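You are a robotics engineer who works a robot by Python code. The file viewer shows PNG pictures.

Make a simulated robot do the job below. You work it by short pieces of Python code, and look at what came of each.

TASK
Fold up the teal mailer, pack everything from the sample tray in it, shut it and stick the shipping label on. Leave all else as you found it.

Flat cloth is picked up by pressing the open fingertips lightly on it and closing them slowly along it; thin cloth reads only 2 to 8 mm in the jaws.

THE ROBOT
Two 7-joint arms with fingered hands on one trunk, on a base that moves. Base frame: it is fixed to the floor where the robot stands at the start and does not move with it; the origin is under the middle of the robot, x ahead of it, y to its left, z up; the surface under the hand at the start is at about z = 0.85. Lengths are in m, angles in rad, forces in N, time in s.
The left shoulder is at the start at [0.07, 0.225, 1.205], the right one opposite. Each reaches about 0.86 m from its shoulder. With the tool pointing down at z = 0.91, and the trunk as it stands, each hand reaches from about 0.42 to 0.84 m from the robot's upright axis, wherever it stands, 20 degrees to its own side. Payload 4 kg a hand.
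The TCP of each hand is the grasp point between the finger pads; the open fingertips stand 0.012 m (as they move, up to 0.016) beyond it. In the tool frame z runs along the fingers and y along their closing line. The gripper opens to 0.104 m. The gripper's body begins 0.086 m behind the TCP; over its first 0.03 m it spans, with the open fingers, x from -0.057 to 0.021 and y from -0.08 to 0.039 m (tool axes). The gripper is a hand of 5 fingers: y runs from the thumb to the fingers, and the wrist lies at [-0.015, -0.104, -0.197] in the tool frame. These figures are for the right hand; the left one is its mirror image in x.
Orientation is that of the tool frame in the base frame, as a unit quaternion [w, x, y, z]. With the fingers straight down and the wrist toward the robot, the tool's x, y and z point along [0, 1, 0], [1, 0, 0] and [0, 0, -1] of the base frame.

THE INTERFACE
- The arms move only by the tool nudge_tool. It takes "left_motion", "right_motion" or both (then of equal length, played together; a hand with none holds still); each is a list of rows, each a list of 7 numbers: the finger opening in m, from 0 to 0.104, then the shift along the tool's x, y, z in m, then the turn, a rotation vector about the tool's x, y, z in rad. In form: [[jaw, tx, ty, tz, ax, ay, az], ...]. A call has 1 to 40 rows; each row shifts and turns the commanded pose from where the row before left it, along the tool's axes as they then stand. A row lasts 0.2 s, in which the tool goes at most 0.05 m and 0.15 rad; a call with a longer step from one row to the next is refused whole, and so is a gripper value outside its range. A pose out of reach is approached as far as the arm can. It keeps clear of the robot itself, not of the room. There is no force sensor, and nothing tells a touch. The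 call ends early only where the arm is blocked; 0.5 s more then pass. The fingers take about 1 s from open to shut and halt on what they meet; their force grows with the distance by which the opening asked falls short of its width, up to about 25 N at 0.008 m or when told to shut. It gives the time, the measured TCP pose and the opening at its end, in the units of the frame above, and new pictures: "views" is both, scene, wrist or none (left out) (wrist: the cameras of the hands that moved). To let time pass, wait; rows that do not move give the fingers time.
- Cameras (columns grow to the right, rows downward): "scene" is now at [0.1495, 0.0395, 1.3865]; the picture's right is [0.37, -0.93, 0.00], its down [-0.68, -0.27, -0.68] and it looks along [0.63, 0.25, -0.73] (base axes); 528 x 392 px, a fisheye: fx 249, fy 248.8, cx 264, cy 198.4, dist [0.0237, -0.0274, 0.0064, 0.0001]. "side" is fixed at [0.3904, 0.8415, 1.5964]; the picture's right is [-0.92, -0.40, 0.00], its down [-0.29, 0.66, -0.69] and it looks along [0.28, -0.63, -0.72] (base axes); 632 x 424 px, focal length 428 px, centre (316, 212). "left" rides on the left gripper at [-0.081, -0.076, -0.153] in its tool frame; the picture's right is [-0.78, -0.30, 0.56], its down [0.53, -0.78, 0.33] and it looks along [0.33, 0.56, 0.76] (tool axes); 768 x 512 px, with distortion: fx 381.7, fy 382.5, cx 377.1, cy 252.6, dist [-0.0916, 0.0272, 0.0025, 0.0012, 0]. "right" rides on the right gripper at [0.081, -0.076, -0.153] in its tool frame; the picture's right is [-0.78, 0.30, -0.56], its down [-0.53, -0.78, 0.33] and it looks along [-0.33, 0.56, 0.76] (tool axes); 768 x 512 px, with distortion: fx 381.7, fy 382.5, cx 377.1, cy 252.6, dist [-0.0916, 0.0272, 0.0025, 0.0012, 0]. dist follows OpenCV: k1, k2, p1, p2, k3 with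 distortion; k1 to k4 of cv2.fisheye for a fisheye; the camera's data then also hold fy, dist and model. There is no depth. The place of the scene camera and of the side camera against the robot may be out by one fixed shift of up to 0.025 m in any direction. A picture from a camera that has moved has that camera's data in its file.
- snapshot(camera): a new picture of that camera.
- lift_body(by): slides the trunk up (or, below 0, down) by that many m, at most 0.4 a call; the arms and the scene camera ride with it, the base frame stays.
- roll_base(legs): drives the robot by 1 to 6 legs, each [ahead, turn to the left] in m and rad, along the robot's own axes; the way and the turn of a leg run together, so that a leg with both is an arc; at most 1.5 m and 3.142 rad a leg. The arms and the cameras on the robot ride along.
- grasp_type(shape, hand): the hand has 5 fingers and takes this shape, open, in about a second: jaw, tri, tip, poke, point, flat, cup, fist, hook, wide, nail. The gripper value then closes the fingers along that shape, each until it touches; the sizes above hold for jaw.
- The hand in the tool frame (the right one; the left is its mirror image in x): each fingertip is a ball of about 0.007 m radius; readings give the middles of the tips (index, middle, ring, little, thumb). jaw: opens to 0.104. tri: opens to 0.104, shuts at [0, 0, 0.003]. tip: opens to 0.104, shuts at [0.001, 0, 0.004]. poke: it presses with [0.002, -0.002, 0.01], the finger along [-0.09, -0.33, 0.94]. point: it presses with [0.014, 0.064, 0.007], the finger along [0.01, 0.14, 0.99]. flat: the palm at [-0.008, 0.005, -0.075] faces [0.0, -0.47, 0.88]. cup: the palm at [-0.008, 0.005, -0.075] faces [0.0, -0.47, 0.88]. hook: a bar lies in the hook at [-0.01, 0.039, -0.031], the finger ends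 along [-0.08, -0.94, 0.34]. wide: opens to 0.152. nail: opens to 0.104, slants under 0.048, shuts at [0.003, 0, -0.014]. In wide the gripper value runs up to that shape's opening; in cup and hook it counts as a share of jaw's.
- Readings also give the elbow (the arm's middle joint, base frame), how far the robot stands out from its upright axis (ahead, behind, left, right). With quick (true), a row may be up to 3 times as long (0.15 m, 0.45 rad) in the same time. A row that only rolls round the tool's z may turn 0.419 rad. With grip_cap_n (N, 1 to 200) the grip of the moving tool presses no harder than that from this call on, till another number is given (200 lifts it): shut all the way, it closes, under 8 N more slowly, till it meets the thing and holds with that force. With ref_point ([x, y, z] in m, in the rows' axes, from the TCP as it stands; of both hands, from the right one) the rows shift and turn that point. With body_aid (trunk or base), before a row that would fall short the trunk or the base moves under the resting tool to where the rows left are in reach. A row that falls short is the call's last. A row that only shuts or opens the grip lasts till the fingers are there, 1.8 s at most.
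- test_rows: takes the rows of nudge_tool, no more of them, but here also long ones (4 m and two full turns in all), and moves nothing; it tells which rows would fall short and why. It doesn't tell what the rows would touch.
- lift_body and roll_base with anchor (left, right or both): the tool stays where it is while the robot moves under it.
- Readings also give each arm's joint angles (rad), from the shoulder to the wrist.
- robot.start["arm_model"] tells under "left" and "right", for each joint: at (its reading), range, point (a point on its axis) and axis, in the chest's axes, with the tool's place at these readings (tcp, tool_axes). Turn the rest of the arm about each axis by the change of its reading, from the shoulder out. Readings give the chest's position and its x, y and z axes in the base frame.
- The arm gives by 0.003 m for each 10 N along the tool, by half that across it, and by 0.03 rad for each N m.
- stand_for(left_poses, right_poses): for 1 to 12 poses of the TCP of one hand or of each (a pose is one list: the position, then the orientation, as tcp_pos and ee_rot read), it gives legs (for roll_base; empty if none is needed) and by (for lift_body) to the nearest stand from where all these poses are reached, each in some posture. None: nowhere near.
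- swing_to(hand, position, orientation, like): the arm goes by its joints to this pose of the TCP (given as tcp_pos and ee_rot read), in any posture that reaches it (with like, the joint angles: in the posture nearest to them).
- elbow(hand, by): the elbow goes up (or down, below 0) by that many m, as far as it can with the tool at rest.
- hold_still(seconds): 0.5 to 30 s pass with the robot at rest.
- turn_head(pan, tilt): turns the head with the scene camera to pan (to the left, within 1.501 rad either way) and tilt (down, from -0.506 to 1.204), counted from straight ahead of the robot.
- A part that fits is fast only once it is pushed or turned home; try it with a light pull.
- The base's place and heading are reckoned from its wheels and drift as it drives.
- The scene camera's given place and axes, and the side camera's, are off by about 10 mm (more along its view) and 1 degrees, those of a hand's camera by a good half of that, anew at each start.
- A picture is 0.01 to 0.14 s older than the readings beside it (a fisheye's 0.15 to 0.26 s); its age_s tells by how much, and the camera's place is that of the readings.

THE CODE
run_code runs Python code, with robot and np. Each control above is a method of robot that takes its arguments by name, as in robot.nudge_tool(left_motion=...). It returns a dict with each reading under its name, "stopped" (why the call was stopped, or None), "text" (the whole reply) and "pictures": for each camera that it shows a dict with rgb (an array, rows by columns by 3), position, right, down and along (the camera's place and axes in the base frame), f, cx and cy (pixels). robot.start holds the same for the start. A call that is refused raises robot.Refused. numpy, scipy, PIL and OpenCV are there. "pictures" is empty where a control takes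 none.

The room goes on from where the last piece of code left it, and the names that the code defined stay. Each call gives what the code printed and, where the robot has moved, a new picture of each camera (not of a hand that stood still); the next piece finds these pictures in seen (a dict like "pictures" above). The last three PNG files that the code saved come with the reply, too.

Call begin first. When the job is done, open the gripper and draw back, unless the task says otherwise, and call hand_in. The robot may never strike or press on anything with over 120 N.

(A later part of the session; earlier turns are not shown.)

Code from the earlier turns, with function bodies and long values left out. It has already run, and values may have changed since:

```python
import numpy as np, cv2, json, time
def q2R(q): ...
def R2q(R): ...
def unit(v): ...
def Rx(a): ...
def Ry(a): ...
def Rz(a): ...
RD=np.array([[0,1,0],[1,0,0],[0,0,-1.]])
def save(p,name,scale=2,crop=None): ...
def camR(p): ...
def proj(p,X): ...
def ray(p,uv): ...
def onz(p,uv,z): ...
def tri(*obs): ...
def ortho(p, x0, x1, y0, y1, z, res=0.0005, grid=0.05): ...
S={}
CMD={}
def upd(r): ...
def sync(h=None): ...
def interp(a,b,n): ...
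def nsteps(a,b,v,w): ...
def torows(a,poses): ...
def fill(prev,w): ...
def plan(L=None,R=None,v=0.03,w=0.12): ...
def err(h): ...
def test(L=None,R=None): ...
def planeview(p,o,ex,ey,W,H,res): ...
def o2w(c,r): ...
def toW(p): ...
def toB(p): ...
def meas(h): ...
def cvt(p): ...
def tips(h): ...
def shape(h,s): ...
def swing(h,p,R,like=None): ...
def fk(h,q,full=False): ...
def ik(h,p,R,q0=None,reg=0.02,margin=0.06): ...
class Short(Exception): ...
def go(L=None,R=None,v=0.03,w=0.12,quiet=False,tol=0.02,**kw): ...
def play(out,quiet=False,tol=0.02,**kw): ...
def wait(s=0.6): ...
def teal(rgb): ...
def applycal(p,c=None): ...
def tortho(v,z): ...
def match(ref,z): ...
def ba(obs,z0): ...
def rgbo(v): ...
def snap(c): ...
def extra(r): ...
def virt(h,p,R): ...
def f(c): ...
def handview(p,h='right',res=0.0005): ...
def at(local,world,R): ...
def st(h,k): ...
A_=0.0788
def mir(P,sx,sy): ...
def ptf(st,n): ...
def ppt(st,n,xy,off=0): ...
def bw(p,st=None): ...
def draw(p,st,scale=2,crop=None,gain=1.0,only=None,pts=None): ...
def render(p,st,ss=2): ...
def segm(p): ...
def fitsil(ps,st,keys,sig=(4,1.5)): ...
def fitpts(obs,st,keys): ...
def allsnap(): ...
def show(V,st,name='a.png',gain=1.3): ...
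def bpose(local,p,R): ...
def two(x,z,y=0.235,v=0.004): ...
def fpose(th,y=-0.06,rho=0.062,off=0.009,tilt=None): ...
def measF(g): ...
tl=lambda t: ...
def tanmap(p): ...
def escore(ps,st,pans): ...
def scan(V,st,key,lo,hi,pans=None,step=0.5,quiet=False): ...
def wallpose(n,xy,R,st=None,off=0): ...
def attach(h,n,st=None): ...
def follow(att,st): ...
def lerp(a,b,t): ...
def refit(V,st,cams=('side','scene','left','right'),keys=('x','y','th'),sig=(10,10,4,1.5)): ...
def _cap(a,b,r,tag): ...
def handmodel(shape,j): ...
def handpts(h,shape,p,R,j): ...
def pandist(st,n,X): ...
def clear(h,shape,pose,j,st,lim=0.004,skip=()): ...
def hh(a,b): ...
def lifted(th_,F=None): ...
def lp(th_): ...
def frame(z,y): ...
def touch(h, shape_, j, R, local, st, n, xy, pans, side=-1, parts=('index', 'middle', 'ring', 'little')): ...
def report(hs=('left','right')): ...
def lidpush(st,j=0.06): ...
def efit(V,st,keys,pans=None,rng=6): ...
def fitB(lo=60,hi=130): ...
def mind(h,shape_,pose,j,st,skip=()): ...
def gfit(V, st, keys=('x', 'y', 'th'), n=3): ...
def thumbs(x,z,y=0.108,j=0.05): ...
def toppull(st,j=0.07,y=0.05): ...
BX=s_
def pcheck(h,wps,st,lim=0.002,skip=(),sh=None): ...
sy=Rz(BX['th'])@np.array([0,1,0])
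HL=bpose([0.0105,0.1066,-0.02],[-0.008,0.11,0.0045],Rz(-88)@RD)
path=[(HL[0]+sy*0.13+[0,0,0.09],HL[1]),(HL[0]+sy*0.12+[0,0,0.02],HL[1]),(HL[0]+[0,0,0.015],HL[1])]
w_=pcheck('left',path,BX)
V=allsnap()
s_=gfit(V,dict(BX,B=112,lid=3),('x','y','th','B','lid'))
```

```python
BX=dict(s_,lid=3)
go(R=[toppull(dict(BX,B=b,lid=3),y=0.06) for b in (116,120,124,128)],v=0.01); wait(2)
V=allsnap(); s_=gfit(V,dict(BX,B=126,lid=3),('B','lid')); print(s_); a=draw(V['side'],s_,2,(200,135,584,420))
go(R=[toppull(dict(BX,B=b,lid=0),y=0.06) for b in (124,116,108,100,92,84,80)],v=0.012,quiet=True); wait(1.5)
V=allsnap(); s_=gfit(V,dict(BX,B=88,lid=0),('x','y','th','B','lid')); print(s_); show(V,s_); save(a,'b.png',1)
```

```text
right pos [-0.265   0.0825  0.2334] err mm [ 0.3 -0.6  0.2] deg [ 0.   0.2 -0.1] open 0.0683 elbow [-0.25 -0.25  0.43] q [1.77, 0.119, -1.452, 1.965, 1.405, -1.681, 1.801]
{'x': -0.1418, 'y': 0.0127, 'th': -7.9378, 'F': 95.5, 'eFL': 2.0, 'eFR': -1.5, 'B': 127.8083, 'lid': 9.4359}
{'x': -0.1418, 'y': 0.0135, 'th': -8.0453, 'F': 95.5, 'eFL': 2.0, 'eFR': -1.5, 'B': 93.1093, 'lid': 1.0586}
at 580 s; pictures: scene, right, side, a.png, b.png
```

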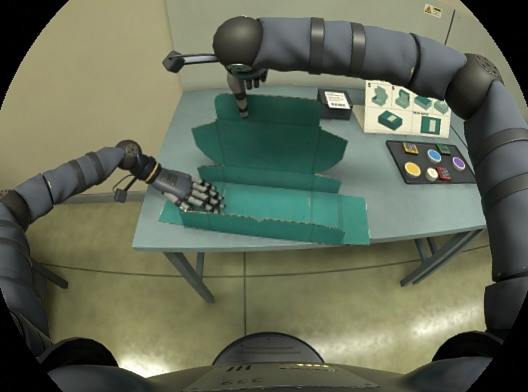

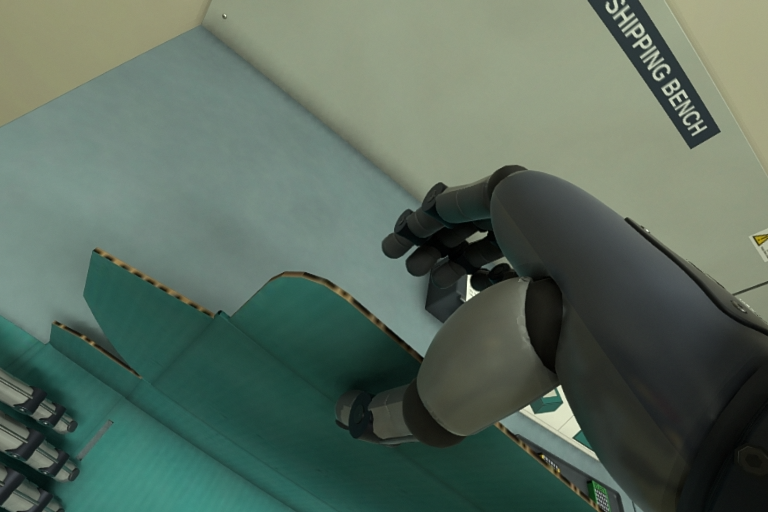

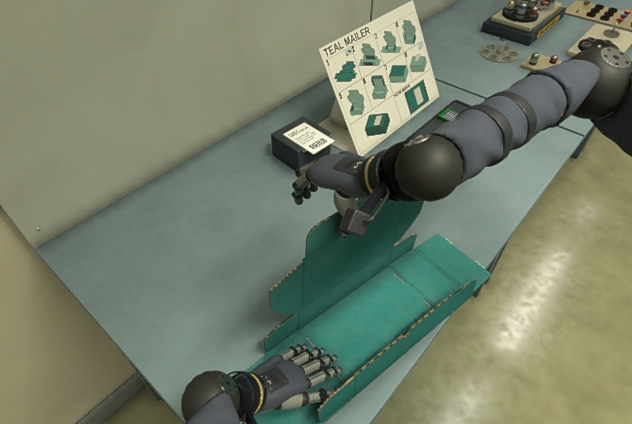

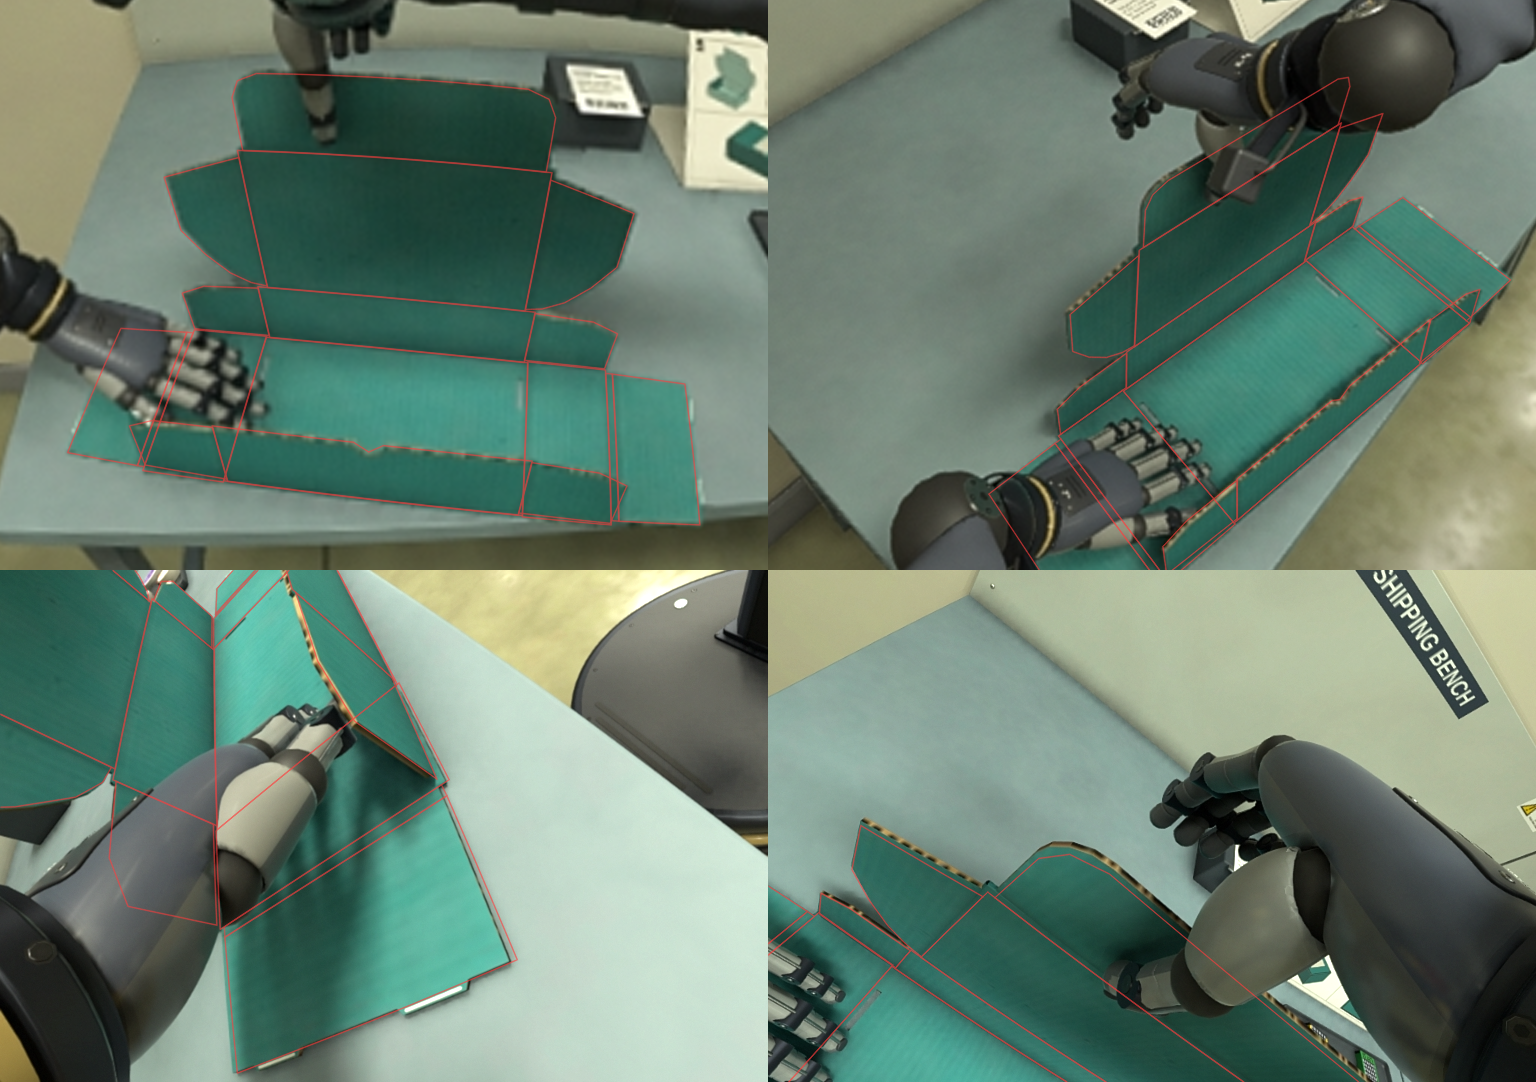

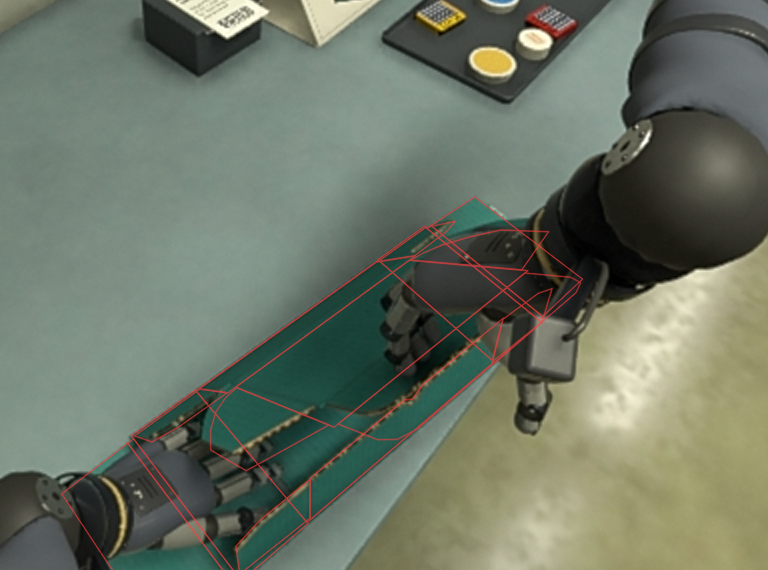

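```python
BX=s_
P_=toppull(dict(BX,B=88,lid=0),y=0.06)
go(R=[P_,(P_[0]+[0,0,0.05],None)],v=0.012,quiet=True); wait(2)
V=allsnap(); s_=gfit(V,dict(BX,B=93,lid=0),('x','y','th','B','lid')); print(s_); show(V,s_)
```

```text
{'x': -0.1419, 'y': 0.0138, 'th': -8.0176, 'F': 95.5, 'eFL': 2.0, 'eFR': -1.5, 'B': 93.2592, 'lid': 0.7498}
at 584 s; pictures: scene, right, side, a.png
```

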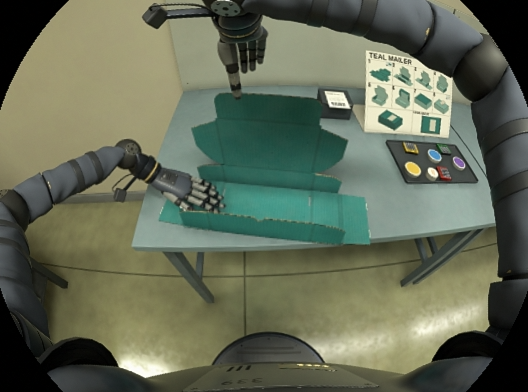

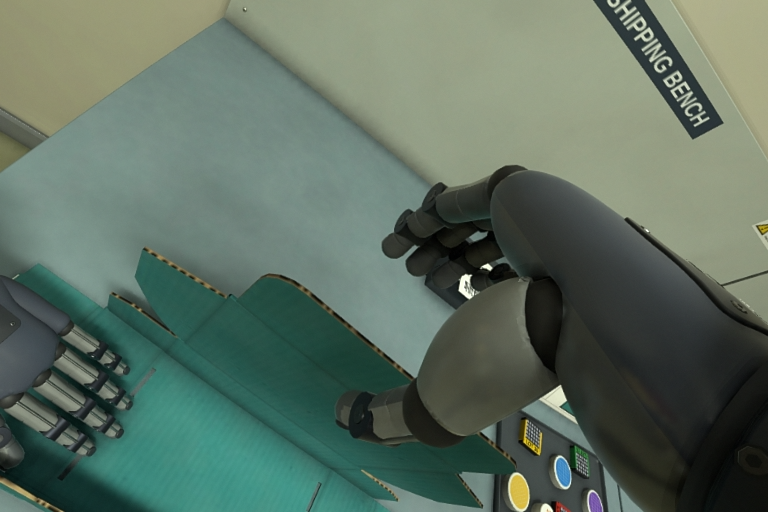

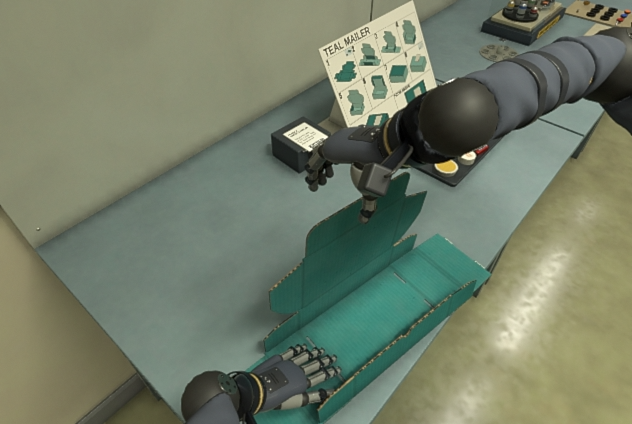

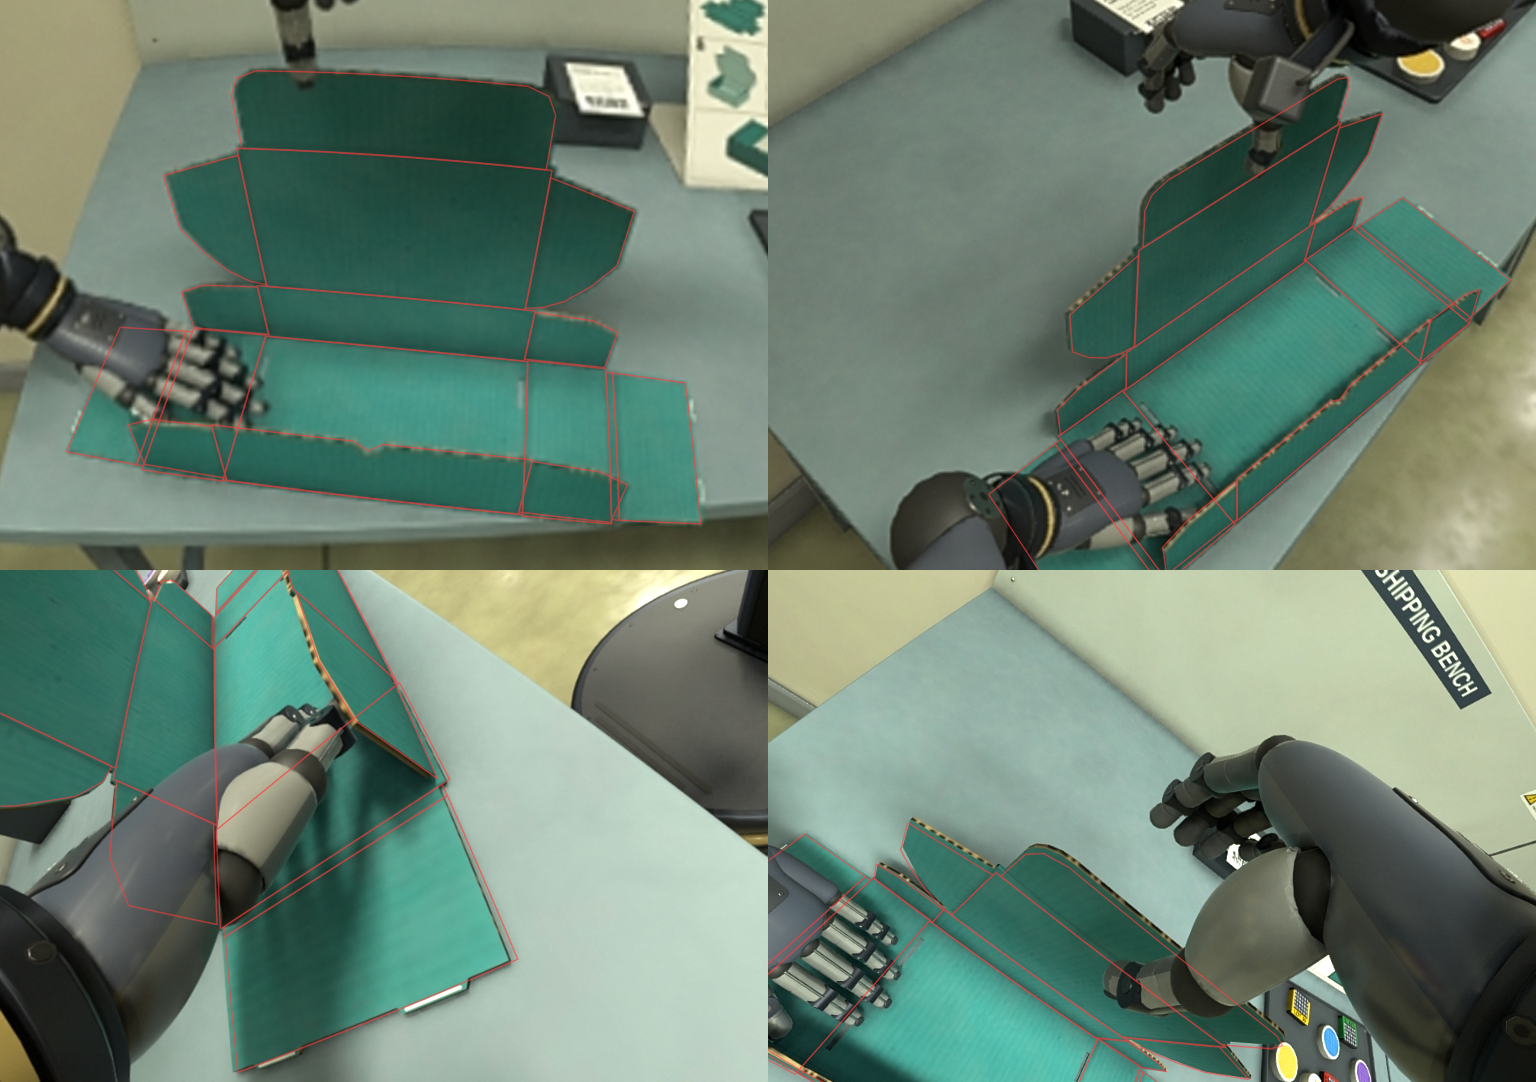

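```python
BX=dict(s_,B=92.5,lid=0.5)
MX=np.diag([1,-1,1.]); MT=np.diag([-1,1,1.])
def mirR(R): return MX@R@MT
PT={'right':np.array([0.012,0.060,0.0025]),'left':np.array([-0.012,0.060,0.0025])}
def earpose(h,wall,e,st,psi=None,a=28,rad=0.058,hgt=0.043,gap=0.0):
    side='R' if h=='right' else 'L'; s=-1 if h=='right' else 1; n='e'+wall+side; sx=-1 if wall=='F' else 1
    s2=dict(st,**{n:e})
    if psi is None: psi=np.interp(e,[0,60,130],[-22,-10,12]) if wall=='F' else np.interp(e,[0,60,130],[15,-5,-35])
    R=Rz(90+psi)@Ry(-a)@RD
    if h=='left': R=mirR(R)
    R=Rz(st['th'])@R
    return (at(PT[h],ppt(s2,n,(sx*(A_+hgt),s*(0.1198+rad)),-0.009-gap),R),R),s2
HLd=bpose([0,0,0.003],[-0.018,0.02,0.0065],Rz(-90)@RD); print(clear('left','tip',HLd,0.104,BX,0.008,skip=('base','table')))
st1=dict(BX)
for wall in 'FB':
    q=[0.9,0.8,-0.9,1.6,1.9,-0.8,-0.5]
    for e in(-8,20,50,80,105,130):
        P_,s2=earpose('right',wall,e,st1); q,e1,e2=ik('right',*P_,q0=q)
        print(wall,e,np.round(q,2),round(e1,3),clear('right','point',P_,0.1,s2,0.004),hh(('tip',*HLd,0.104),('point',*P_,0.1)))
    st1['e'+wall+'R']=95
```

```text
[]
F -8 [-0.4   1.11 -0.11  2.15  1.9  -0.53 -1.15] 0.0 ['index-eFR 1', 'indextip-eFR -0'] index/indextip 145
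F 20 [-0.19  1.04 -0.2   2.01  1.93 -0.7  -1.19] 0.0 ['index-eFR 4', 'indextip-eFR -0'] index/indextip 135
F 50 [ 0.06  0.94 -0.32  1.86  1.92 -0.89 -1.22] 0.0 ['indextip-eFR -1'] index/indextip 117
F 80 [ 0.28  0.82 -0.43  1.69  1.9  -1.07 -1.27] 0.0 ['indextip-eFR -1'] index/indextip 91
F 105 [ 0.42  0.72 -0.51  1.57  1.89 -1.21 -1.32] 0.0 ['indextip-eFR -1'] index/indextip 67
F 130 [ 0.52  0.64 -0.58  1.48  1.88 -1.31 -1.37] 0.0 ['indextip-eFR -1'] index/indextip 44
B -8 [ 1.01  0.51 -0.83  0.58  2.05 -1.66 -1.82] 0.0 ['index-eBR 0', 'indextip-eBR -0'] little/indextip 161
B 20 [ 0.8   0.7  -0.77  1.03  2.11 -1.43 -1.62] 0.0 ['index-eBR 3', 'indextip-eBR -0'] little/indextip 153
B 50 [ 0.59  0.86 -0.71  1.4   2.13 -1.12 -1.45] 0.0 ['indextip-eBR -0'] index/indextip 129
B 80 [ 0.43  0.97 -0.72  1.7   2.05 -0.75 -1.24] 0.0 ['indextip-eBR -1'] index/indextip 100
B 105 [ 0.4   1.02 -0.81  1.89  1.75 -0.44 -0.86] 0.0 ['indextip-eBR -1'] index/indextip 77
B 130 [ 0.16  0.81 -0.54  2.01  1.03 -0.54 -0.29] 0.0 ['thumb-eFR 2', 'thumbtip-eFR -5', 'indextip-eBR -1'] little/indextip 61
at 584 s; pictures: none, as the robot has not moved
```

```python
go(R=[(CMD['right'][0]+[-0.08,-0.1,0.01],None),([-0.26,-0.3,0.2],Rz(60)@Ry(-20)@RD)],quiet=True)
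shape('right','point')
sy=Rz(BX['th'])@np.array([0,1,0])
go(L=[(CMD['left'][0]+[0,0,0.015],None),(CMD['left'][0]+sy*0.12+[0,0,0.025],None),(CMD['left'][0]+sy*0.1+[0,0,0.14],None)],v=0.02,quiet=True)
shape('left','tip')
V=allsnap(); BX=gfit(V,BX,('x','y','th','B')); scan(V,BX,'F',80,110); print(BX)
HLd=bpose([0,0,0.003],[-0.018,0.02,0.0065],Rz(-90)@RD)
path=[(HLd[0]+[-0.02,0.0,0.12],HLd[1]),(HLd[0]+[0,0,0.09],HLd[1]),(HLd[0]+[0,0,0.015],HLd[1])]
w_=pcheck('left',path,BX); print(w_); assert not w_
go(L=path,v=0.025,quiet=True); go(L=[HLd],v=0.005); print(tips('left')[[0,4]])
def earfold(h,wall,emax=130,psi=None,e0=-10):
    K='L' if h=='left' else 'R'; f=lambda e,gap=0:earpose(h,wall,e,BX,gap=gap,psi=None if psi is None else psi(e))[0]
    P0=f(e0); out=Rz(BX['th'])@np.array([0,1 if h=='left' else -1,0])
    path=[(P0[0]+out*0.06+[0,0,0.07],P0[1]),(P0[0]+out*0.05,P0[1]),P0]
    w_=pcheck(h,path,BX); print(w_); assert not w_
    go(**{K:path},quiet=True)
    go(**{K:[f(e) for e in list(range(0,emax,10))+[emax]]},v=0.01); wait(1.5)
    V=allsnap(); s2=dict(BX); scan(V,s2,'e'+wall+K,100,145); 
    go(**{K:[f(e) for e in range(emax-10,69,-10)]},v=0.012,quiet=True)
    go(**{K:[(CMD[h][0]+out*0.05+[0,0,0.02],None)]},quiet=True); wait()
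    V=allsnap(); scan(V,BX,'e'+wall+K,50,130); return V
V=earfold('right','F'); show(V,BX)
```

```text
scan F 95.0 score 0.512 median 0.021
{'x': -0.1416, 'y': 0.0137, 'th': -7.9662, 'F': 95.0, 'eFL': 2.0, 'eFR': -1.5, 'B': 93.5716, 'lid': 0.5}
{}
left pos [-0.1568  0.0343  0.0111] err mm [-0.2 -1.7  1.6] deg [-0.1 -0.1 -0.2] open 0.0985 elbow [-0.28  0.39  0.3 ] q [1.375, 0.574, -1.749, 1.593, 1.909, -0.82, -0.909]
[[-0.1654 -0.0235  0.0091]
 [-0.1482  0.0931  0.0104]]
{}
NOTE: ['right hand out of reach, approached as far as the arm can: row 7 (row 7: joint 3, 5 at its end (1 is at the shoulder); short by 0.022 m and 0.0 rad)']
right pos [-0.2819 -0.2508  0.0433] err mm [ -6.3 -50.9  21.8] deg [ 0.1 -0.   0.2] open 0.0 elbow [-0.59 -0.55  0.34] q [1.855, 1.642, -2.531, 2.129, 2.883, -0.407, -1.946]
Traceback (most recent call last):
  File "code65", line 23, in <module>
    V=earfold('right','F'); show(V,BX)
  File "code65", line 17, in earfold
    go(**{K:path},quiet=True)
    ~~^^^^^^^^^^^^^^^^^^^^^^^
Short: None
at 601 s; pictures: scene, right, left, side
```

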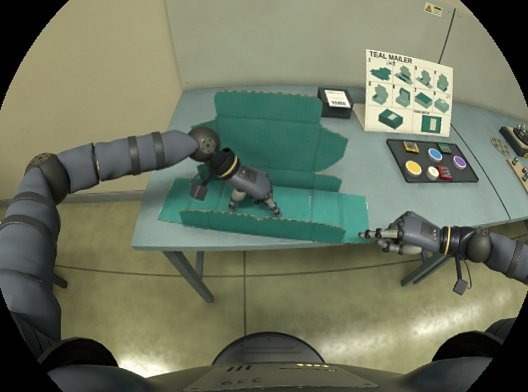

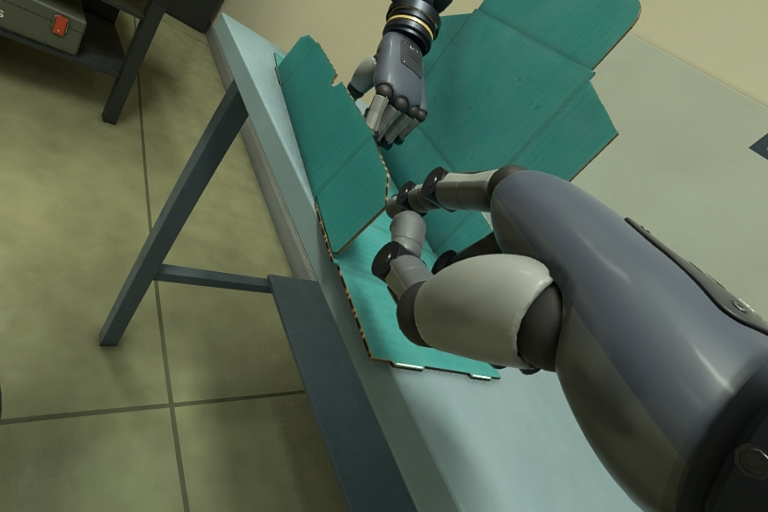

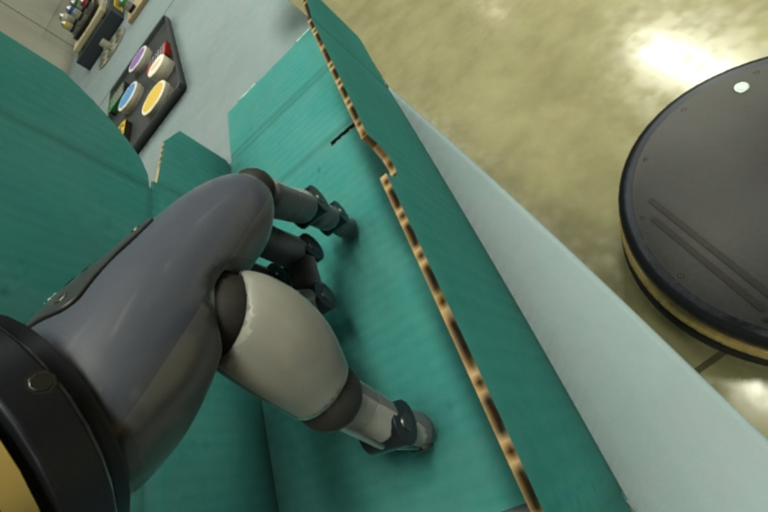

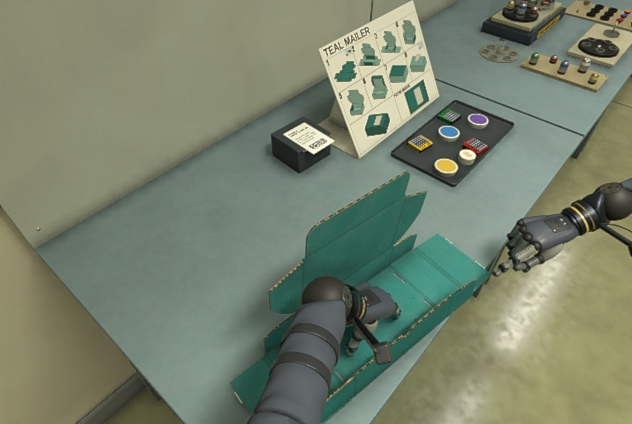

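```python
def elb(h,z):
    for i in range(2):
        d=z-toW(S[h+'_elbow'])[2]
        if abs(d)<0.02: break
        r=upd(robot.elbow(hand=h,by=float(d)))
        if extra(r): print(extra(r))
    report([h])
go(R=[(CMD['right'][0]+[0,-0.02,0.03],None)],quiet=True)
elb('right',0.17)
V=earfold('right','F'); show(V,BX)
```

```text
['right hand out of reach, approached as far as the arm can: row 1']
['right hand out of reach, approached as far as the arm can: row 1']
right pos [-0.2816 -0.27    0.072 ] err mm [ 0.3  0.7 -1.3] deg [ 0.   0.  -0.1] open 0.0 elbow [-0.63 -0.54  0.3 ] q [2.087, 1.826, -2.564, 2.14, 2.459, -0.581, -1.513]
{}
NOTE: ['right hand out of reach, approached as far as the arm can: row 4 (row 4: joint 3, 5 at its end (1 is at the shoulder); short by 0.021 m and 0.0 rad)']
right pos [-0.2832 -0.2529  0.0405] err mm [ -7.7 -53.   19. ] deg [-0.5  0.1 -0.4] open 0.0 elbow [-0.59 -0.55  0.33] q [1.906, 1.658, -2.581, 2.133, 2.841, -0.4, -1.915]
Traceback (most recent call last):
  File "code66", line 11, in <module>
    V=earfold('right','F'); show(V,BX)
  File "code65", line 17, in earfold
    go(**{K:path},quiet=True)
    ~~^^^^^^^^^^^^^^^^^^^^^^^
Short: None
at 607 s; pictures: scene, right, side
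```

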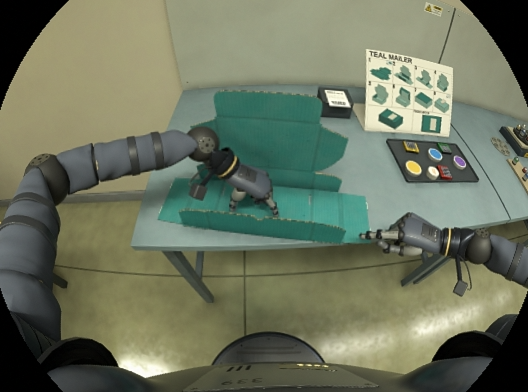

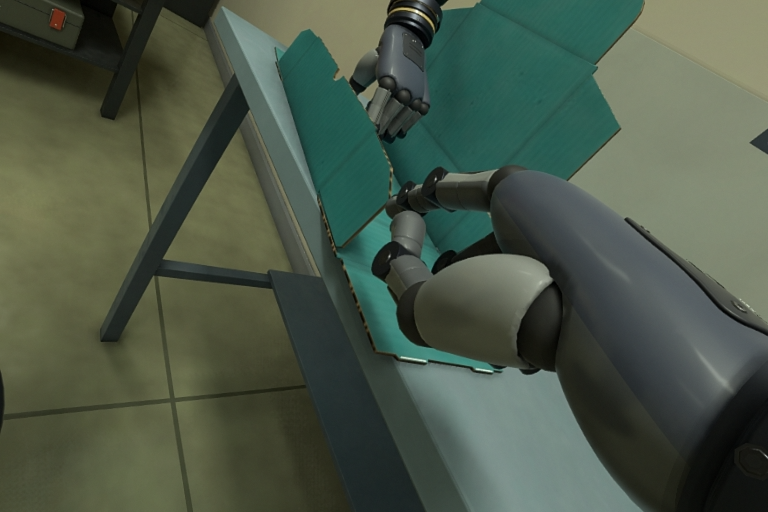

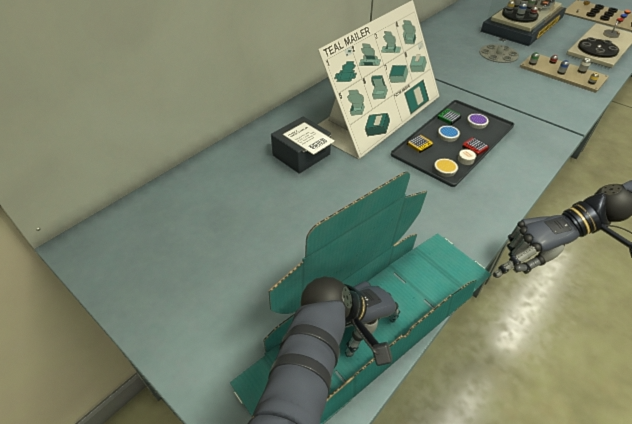

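```python
P0=earpose('right','F',-10,BX)[0]
go(R=[([-0.27,-0.29,0.2],P0[1])])
q,e1,e2=ik('right',np.array([-0.27,-0.29,0.2]),P0[1],q0=[0.1,1.0,-0.3,2.1,1.9,-0.6,-1.1]); print(q,e1)
swing('right',[-0.27,-0.29,0.2],P0[1],like=q)
V=earfold('right','F'); show(V,BX)
```

```text
right pos [-0.2703 -0.2899  0.2012] err mm [-0.3  0.1  1.2] deg [-0.   0.   0.1] open 0.0 elbow [-0.65 -0.54  0.34] q [1.819, 1.85, -1.888, 2.196, 2.433, -0.794, -1.136]
[-0.3499  0.9606  0.643   2.1925  1.9854 -1.2219 -0.7708] 3.272542130391383e-05
right pos [-0.2702 -0.2902  0.2011] err mm [-0.2 -0.2  1.1] deg [ 0.1 -0.2 -0.2] open 0.0 elbow [-0.63 -0.51  0.2 ] q [-0.421, 1.011, 0.668, 2.196, 2.026, -1.159, -0.798]
{}
right pos [-0.1602 -0.1258  0.0183] err mm [ 2.8 -1.3  2.8] deg [1.1 0.  0.2] open 0.0961 elbow [-0.43 -0.38  0.11] q [0.461, 0.532, -0.4, 1.468, 1.766, -1.449, -1.346]
scan eFR 112.0 score 0.076 median 0.056
scan eFR 54.5 score 0.134 median 0.055
at 630 s; pictures: scene, right, side, a.png
```

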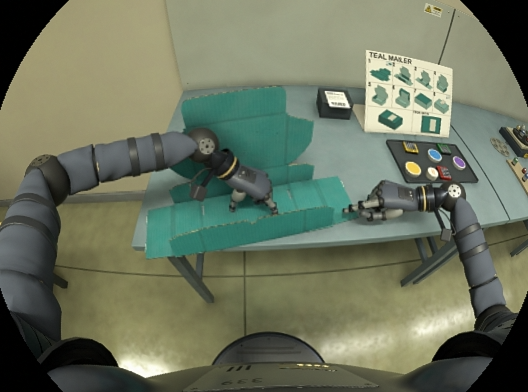

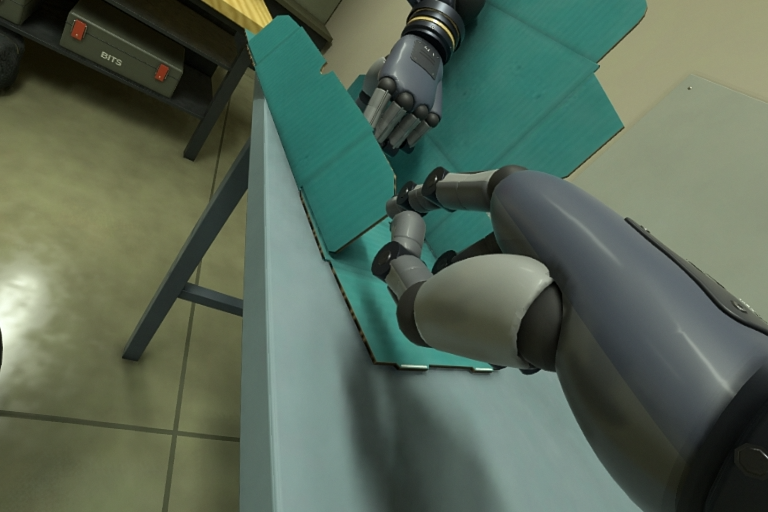

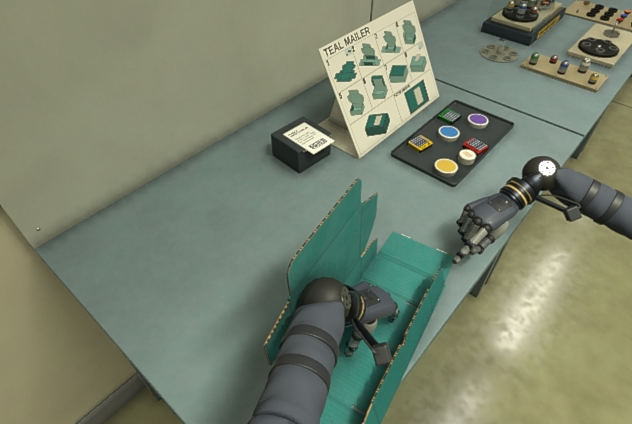

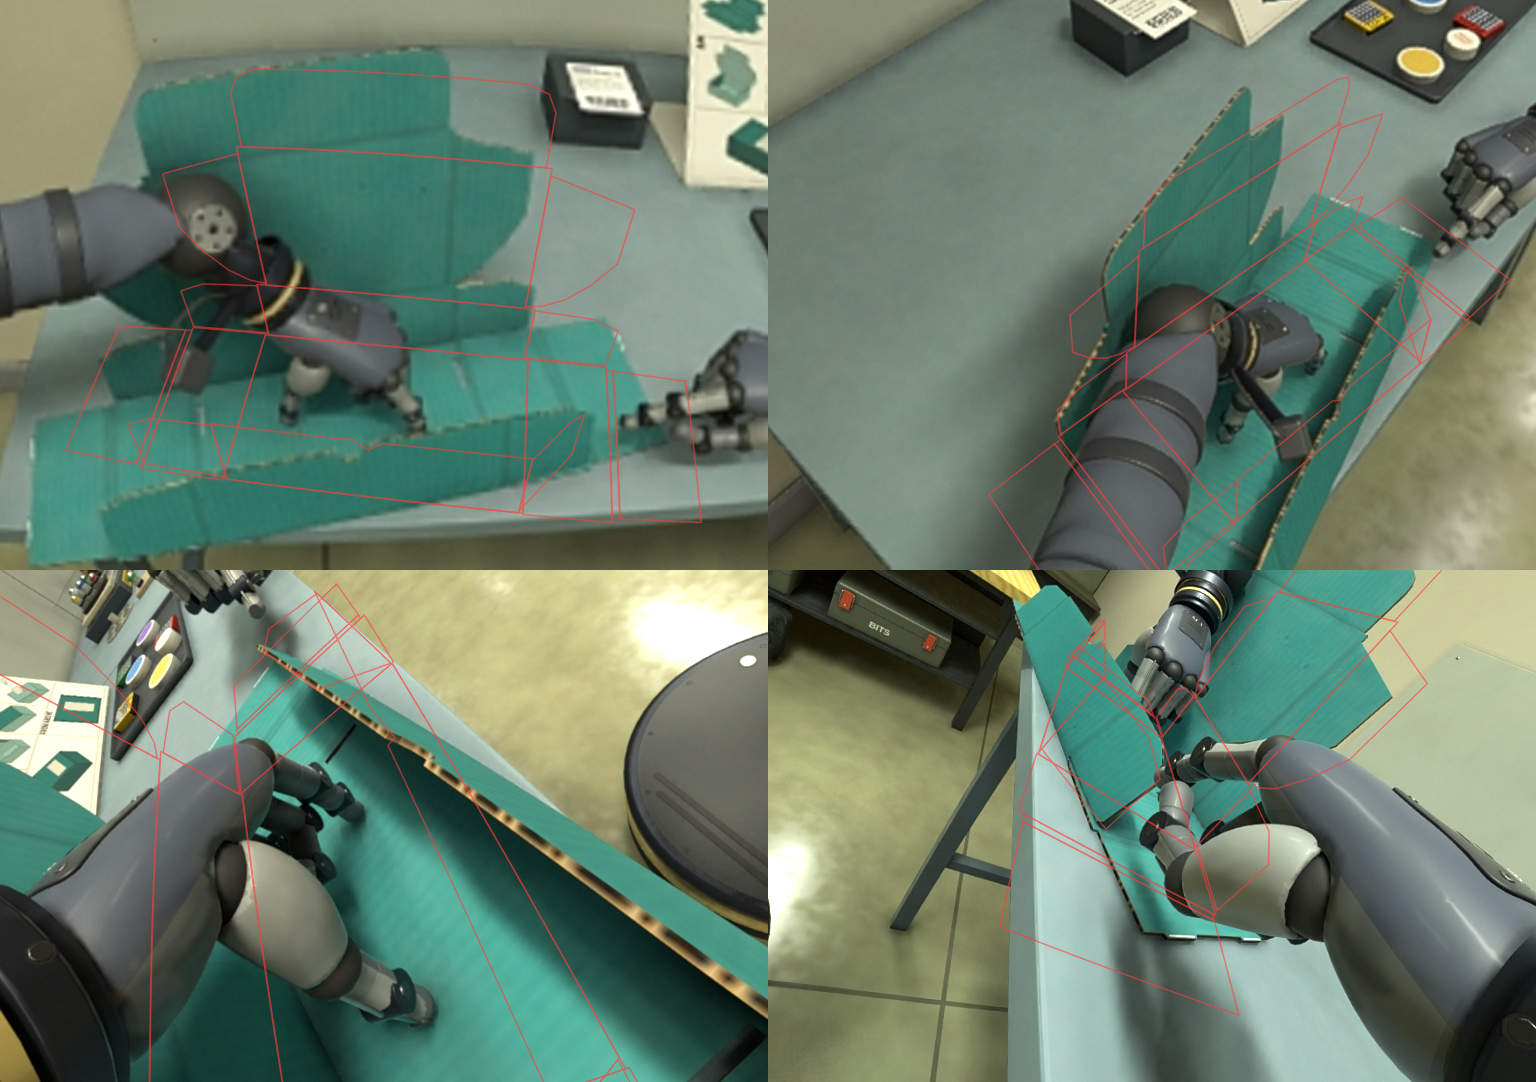

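```python
s_=gfit(V,dict(BX,x=-0.145,y=0.06,th=12,eFR=0,F=100),('x','y','th','B')); s_=gfit(V,s_,('x','y','th','B')); scan(V,s_,'F',80,130); scan(V,s_,'eFR',-20,60); scan(V,s_,'eFL',-20,60); print(s_); show(V,s_)
save(np.clip(V['right']['rgb']*1.5,0,255).astype(np.uint8),'b.png',5,(240,120,440,300)); print(tips('left')[[0,4]]); report()
```

```text
scan F 108.0 score 0.364 median 0.028
scan eFR -1.5 score 0.153 median 0.033
scan eFL -1.0 score 0.090 median 0.037
{'x': -0.1606, 'y': 0.0497, 'th': 12.6839, 'F': 108.0, 'eFL': -1.0, 'eFR': -1.5, 'B': 86.95, 'lid': 0.5}
[[-0.1636 -0.0143  0.0088]
 [-0.1468  0.0932  0.0112]]
left pos [-0.1559  0.0344  0.0127] err mm [ 0.7 -1.6  3.2] deg [-0.7 -0.1 -0.1] open 0.0892 elbow [-0.29  0.39  0.3 ] q [1.365, 0.579, -1.744, 1.592, 1.916, -0.812, -0.923]
right pos [-0.1927 -0.2328  0.0344] err mm [ 2.2  1.8 -1. ] deg [-0.  -0.1  0.3] open 0.0 elbow [-0.53 -0.45  0.13] q [0.108, 0.775, -0.087, 1.726, 1.843, -1.269, -1.243]
at 630 s; pictures: a.png, b.png
```

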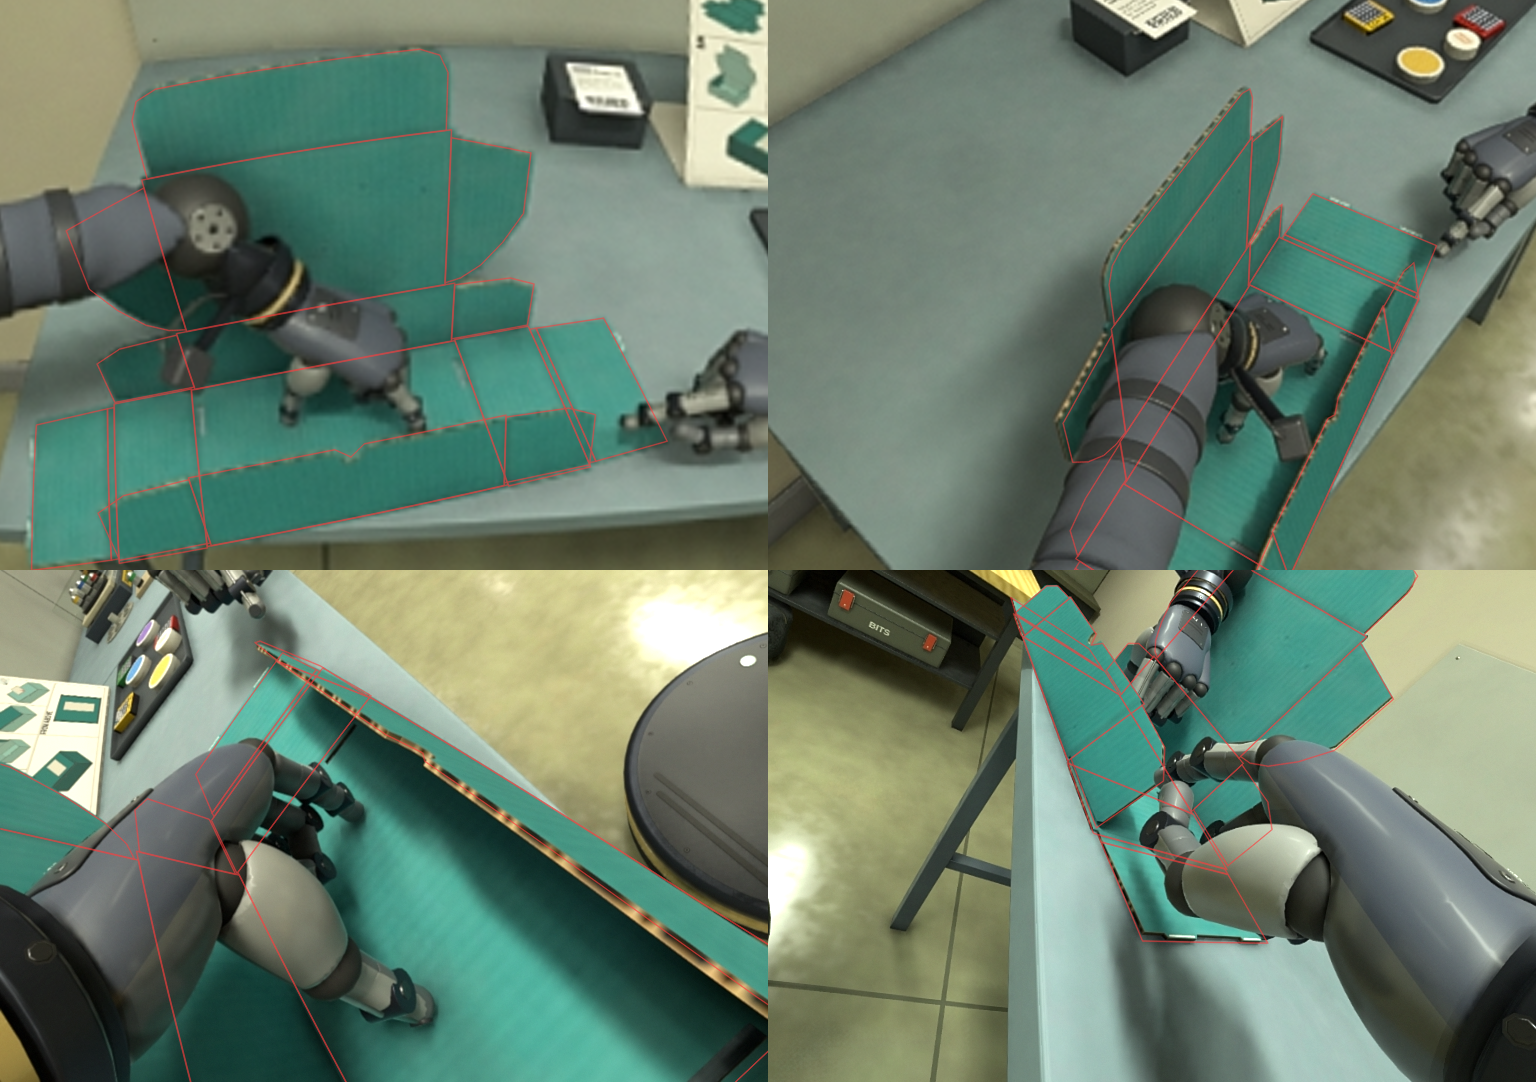

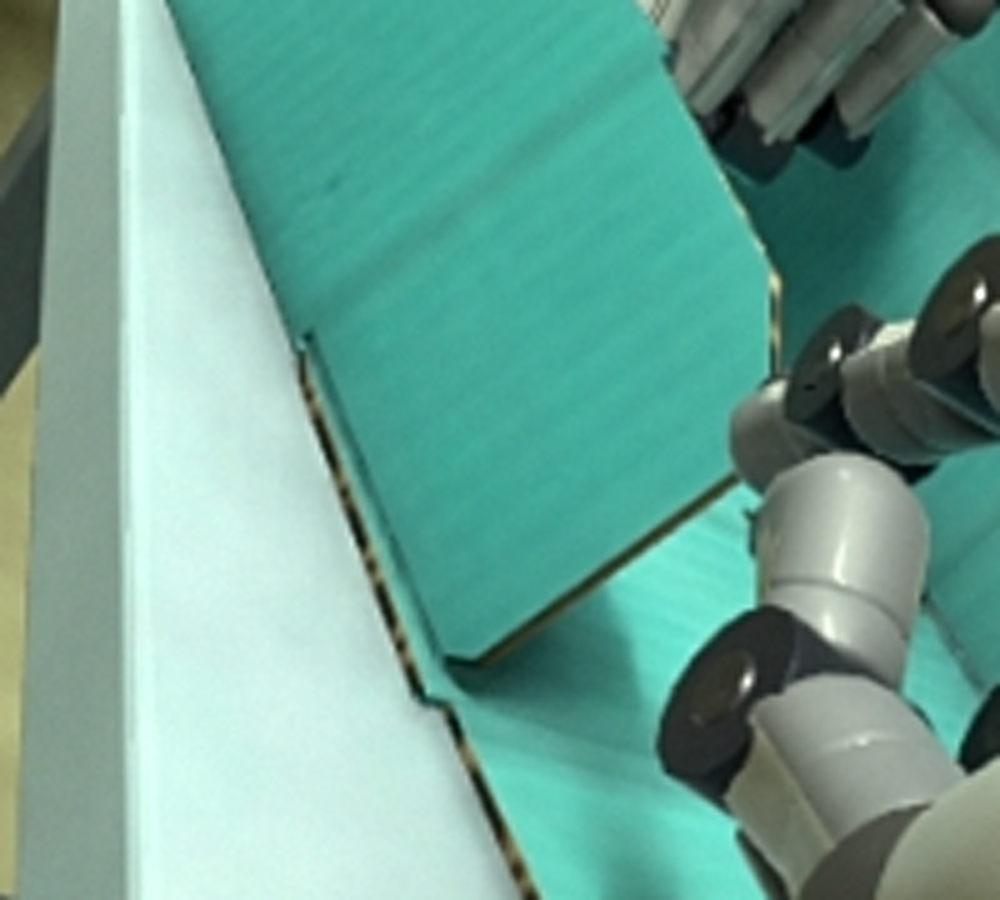

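```python
BX=s_
def holdpose(h,x,y,tilt,z=0.005):
    R=Ry(tilt)@Rz(-90)@RD
    if h=='right': R=mirR(R)
    return bpose([0,0,0.0025],[x,y,z],R)
def maxang(h,pose,key,st,pans):
    X,r,t=handpts(h,'tip',pose[0],pose[1],0.1)
    for a in np.arange(40,135,0.5):
        s2=dict(st,**{key:a})
        d=[(pandist(s2,n,X)-r) for n in pans]
        if min(x.min() for x in d)<0:
            k=int(np.argmin([x.min() for x in d])); return float(a),str(t[d[k].argmin()]),pans[k]
    return 135,
for x,tl_ in((-0.04,10),(-0.04,0),(-0.04,-10),(-0.04,-20),(-0.04,-25),(-0.04,-32),(-0.04,-40)):
    P_=holdpose('left',x,0.015,tl_,0.01); print(x,tl_,maxang('left',P_,'F',BX,['F','eFL']),maxang('left',P_,'B',BX,['B','lid','dL','tuck']),np.round(ik('left',*P_)[0],2))
for x,tl_ in((0.0,-5),(0.0,5),(0.0,10),(0.0,15)):
    P_=holdpose('left',x,0.015,tl_,0.01); print(x,tl_,maxang('left',P_,'B',BX,['B','lid','dL','tuck']),np.round(ik('left',*P_)[0],2))
p=CMD['left'][0]
go(L=[(p+[0,0,0.015],None),(p+[0,0,0.11],None),(p+[-0.06,0,0.13],None)],v=0.015)
wait(1); V=allsnap(); BX=gfit(V,dict(BX,B=93),('x','y','th','B')); scan(V,BX,'F',80,130); print(BX)
```

```text
-0.04 10 (118.0, 'thenar', 'F') (96.0, 'wrist', 'dL') [ 1.4   0.72 -1.84  1.81  1.76 -0.66 -0.39]
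-0.04 0 (108.0, 'thenar', 'F') (105.0, 'wrist', 'lid') [ 1.3   0.76 -1.72  1.94  1.36 -0.7  -0.16]
-0.04 -10 (98.0, 'thenar', 'F') (113.5, 'wrist', 'tuck') [ 1.12  0.78 -1.54  2.06  1.   -0.81 -0.04]
-0.04 -20 (87.5, 'thenar', 'F') (121.0, 'wrist', 'tuck') [ 0.96  0.78 -1.43  2.15  0.69 -0.91  0.01]
-0.04 -25 (81.0, 'palm', 'F') (124.5, 'wrist', 'tuck') [ 0.88  0.77 -1.39  2.19  0.55 -0.95  0.01]
-0.04 -32 (71.5, 'palm', 'F') (129.5, 'wrist', 'tuck') [ 0.78  0.76 -1.35  2.23  0.35 -1.    0.01]
-0.04 -40 (62.0, 'palm', 'F') (135,) [ 0.67  0.74 -1.33  2.25  0.13 -1.03 -0.01]
0.0 -5 (99.0, 'wrist', 'dL') [ 1.31  0.75 -1.71  1.87  1.34 -0.68 -0.23]
0.0 5 (90.0, 'wrist', 'dL') [ 1.41  0.7  -1.82  1.73  1.75 -0.66 -0.45]
0.0 10 (85.0, 'wrist', 'dL') [ 1.39  0.68 -1.8   1.66  1.9  -0.72 -0.55]
0.0 15 (80.0, 'wrist', 'dL') [ 1.37  0.66 -1.77  1.59  2.01 -0.79 -0.62]
left pos [-0.2132  0.0339  0.1382] err mm [ 3.5 -2.1 -1.3] deg [ 0.  -0.2 -0.3] open 0.097 elbow [-0.3   0.42  0.37] q [1.634, 0.7, -1.71, 1.941, 1.929, -0.899, -0.606]
scan F 107.5 score 0.386 median 0.032
{'x': -0.1605, 'y': 0.0503, 'th': 12.6927, 'F': 107.5, 'eFL': -1.0, 'eFR': -1.5, 'B': 86.9435, 'lid': 0.5}
at 636 s; pictures: scene, left, side
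```

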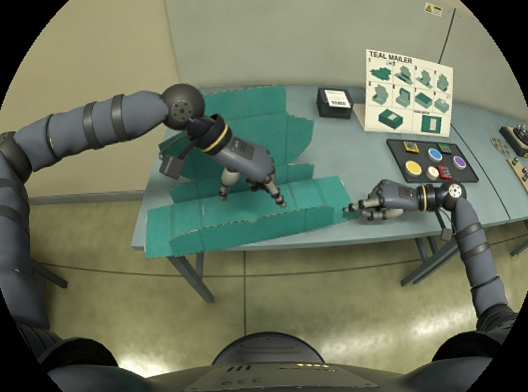

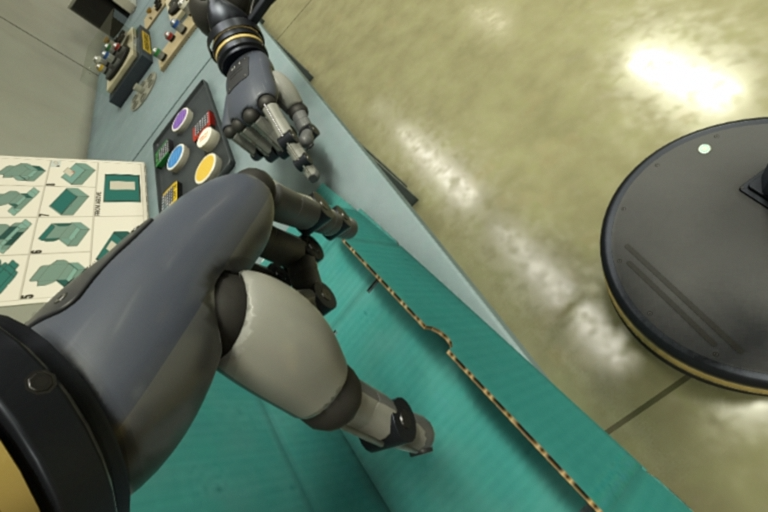

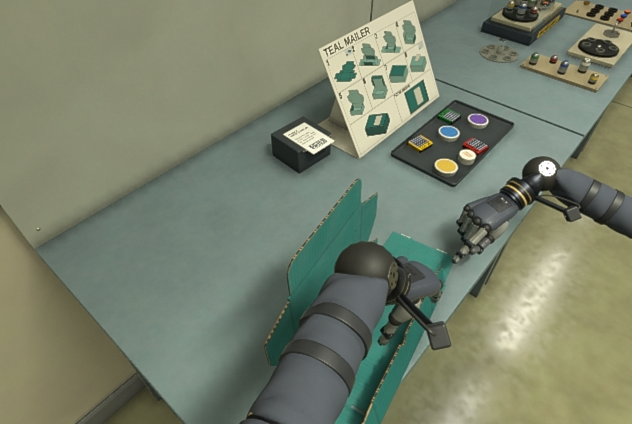

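```python
HLd=holdpose('left',-0.036,0.008,7,0.0035)
path=[(HLd[0]+[0,0,0.11],HLd[1]),(HLd[0]+[0,0,0.015],HLd[1])]
w_=pcheck('left',path,BX); print(w_); assert not w_
go(L=path,v=0.025,quiet=True); go(L=[HLd],v=0.005); print(tips('left')[[0,4]])
go(L=[holdpose('left',-0.036+np.radians(t-7)*0.007,0.008,t,0.0035) for t in range(2,-25,-4)],w=0.07); wait(); print(tips('left')[[0,4]])
V=allsnap(); BX=gfit(V,dict(BX,F=83),('x','y','th')); scan(V,BX,'F',60,110); print(BX); show(V,BX)
```

```text
{}
left pos [-0.1961  0.0497  0.0111] err mm [ 1.  -0.6  5.1] deg [ 0.   0.  -0.2] open 0.0967 elbow [-0.31  0.42  0.31] q [1.431, 0.689, -1.887, 1.815, 1.702, -0.604, -0.342]
[[-0.1847 -0.0073  0.0082]
 [-0.2115  0.108   0.0098]]
left pos [-0.2003  0.0478  0.0101] err mm [ 1.5 -1.4  4.3] deg [ 0.3  0.  -0.2] open 0.097 elbow [-0.32  0.43  0.29] q [1.326, 0.731, -1.864, 2.142, 0.564, -0.759, 0.347]
[[-0.1862 -0.0104  0.0088]
 [-0.2117  0.1047  0.0097]]
scan F 80.0 score 0.232 median 0.027
{'x': -0.1599, 'y': 0.05, 'th': 12.3771, 'F': 80.0, 'eFL': -1.0, 'eFR': -1.5, 'B': 86.9435, 'lid': 0.5}
at 644 s; pictures: scene, left, side, a.png
```

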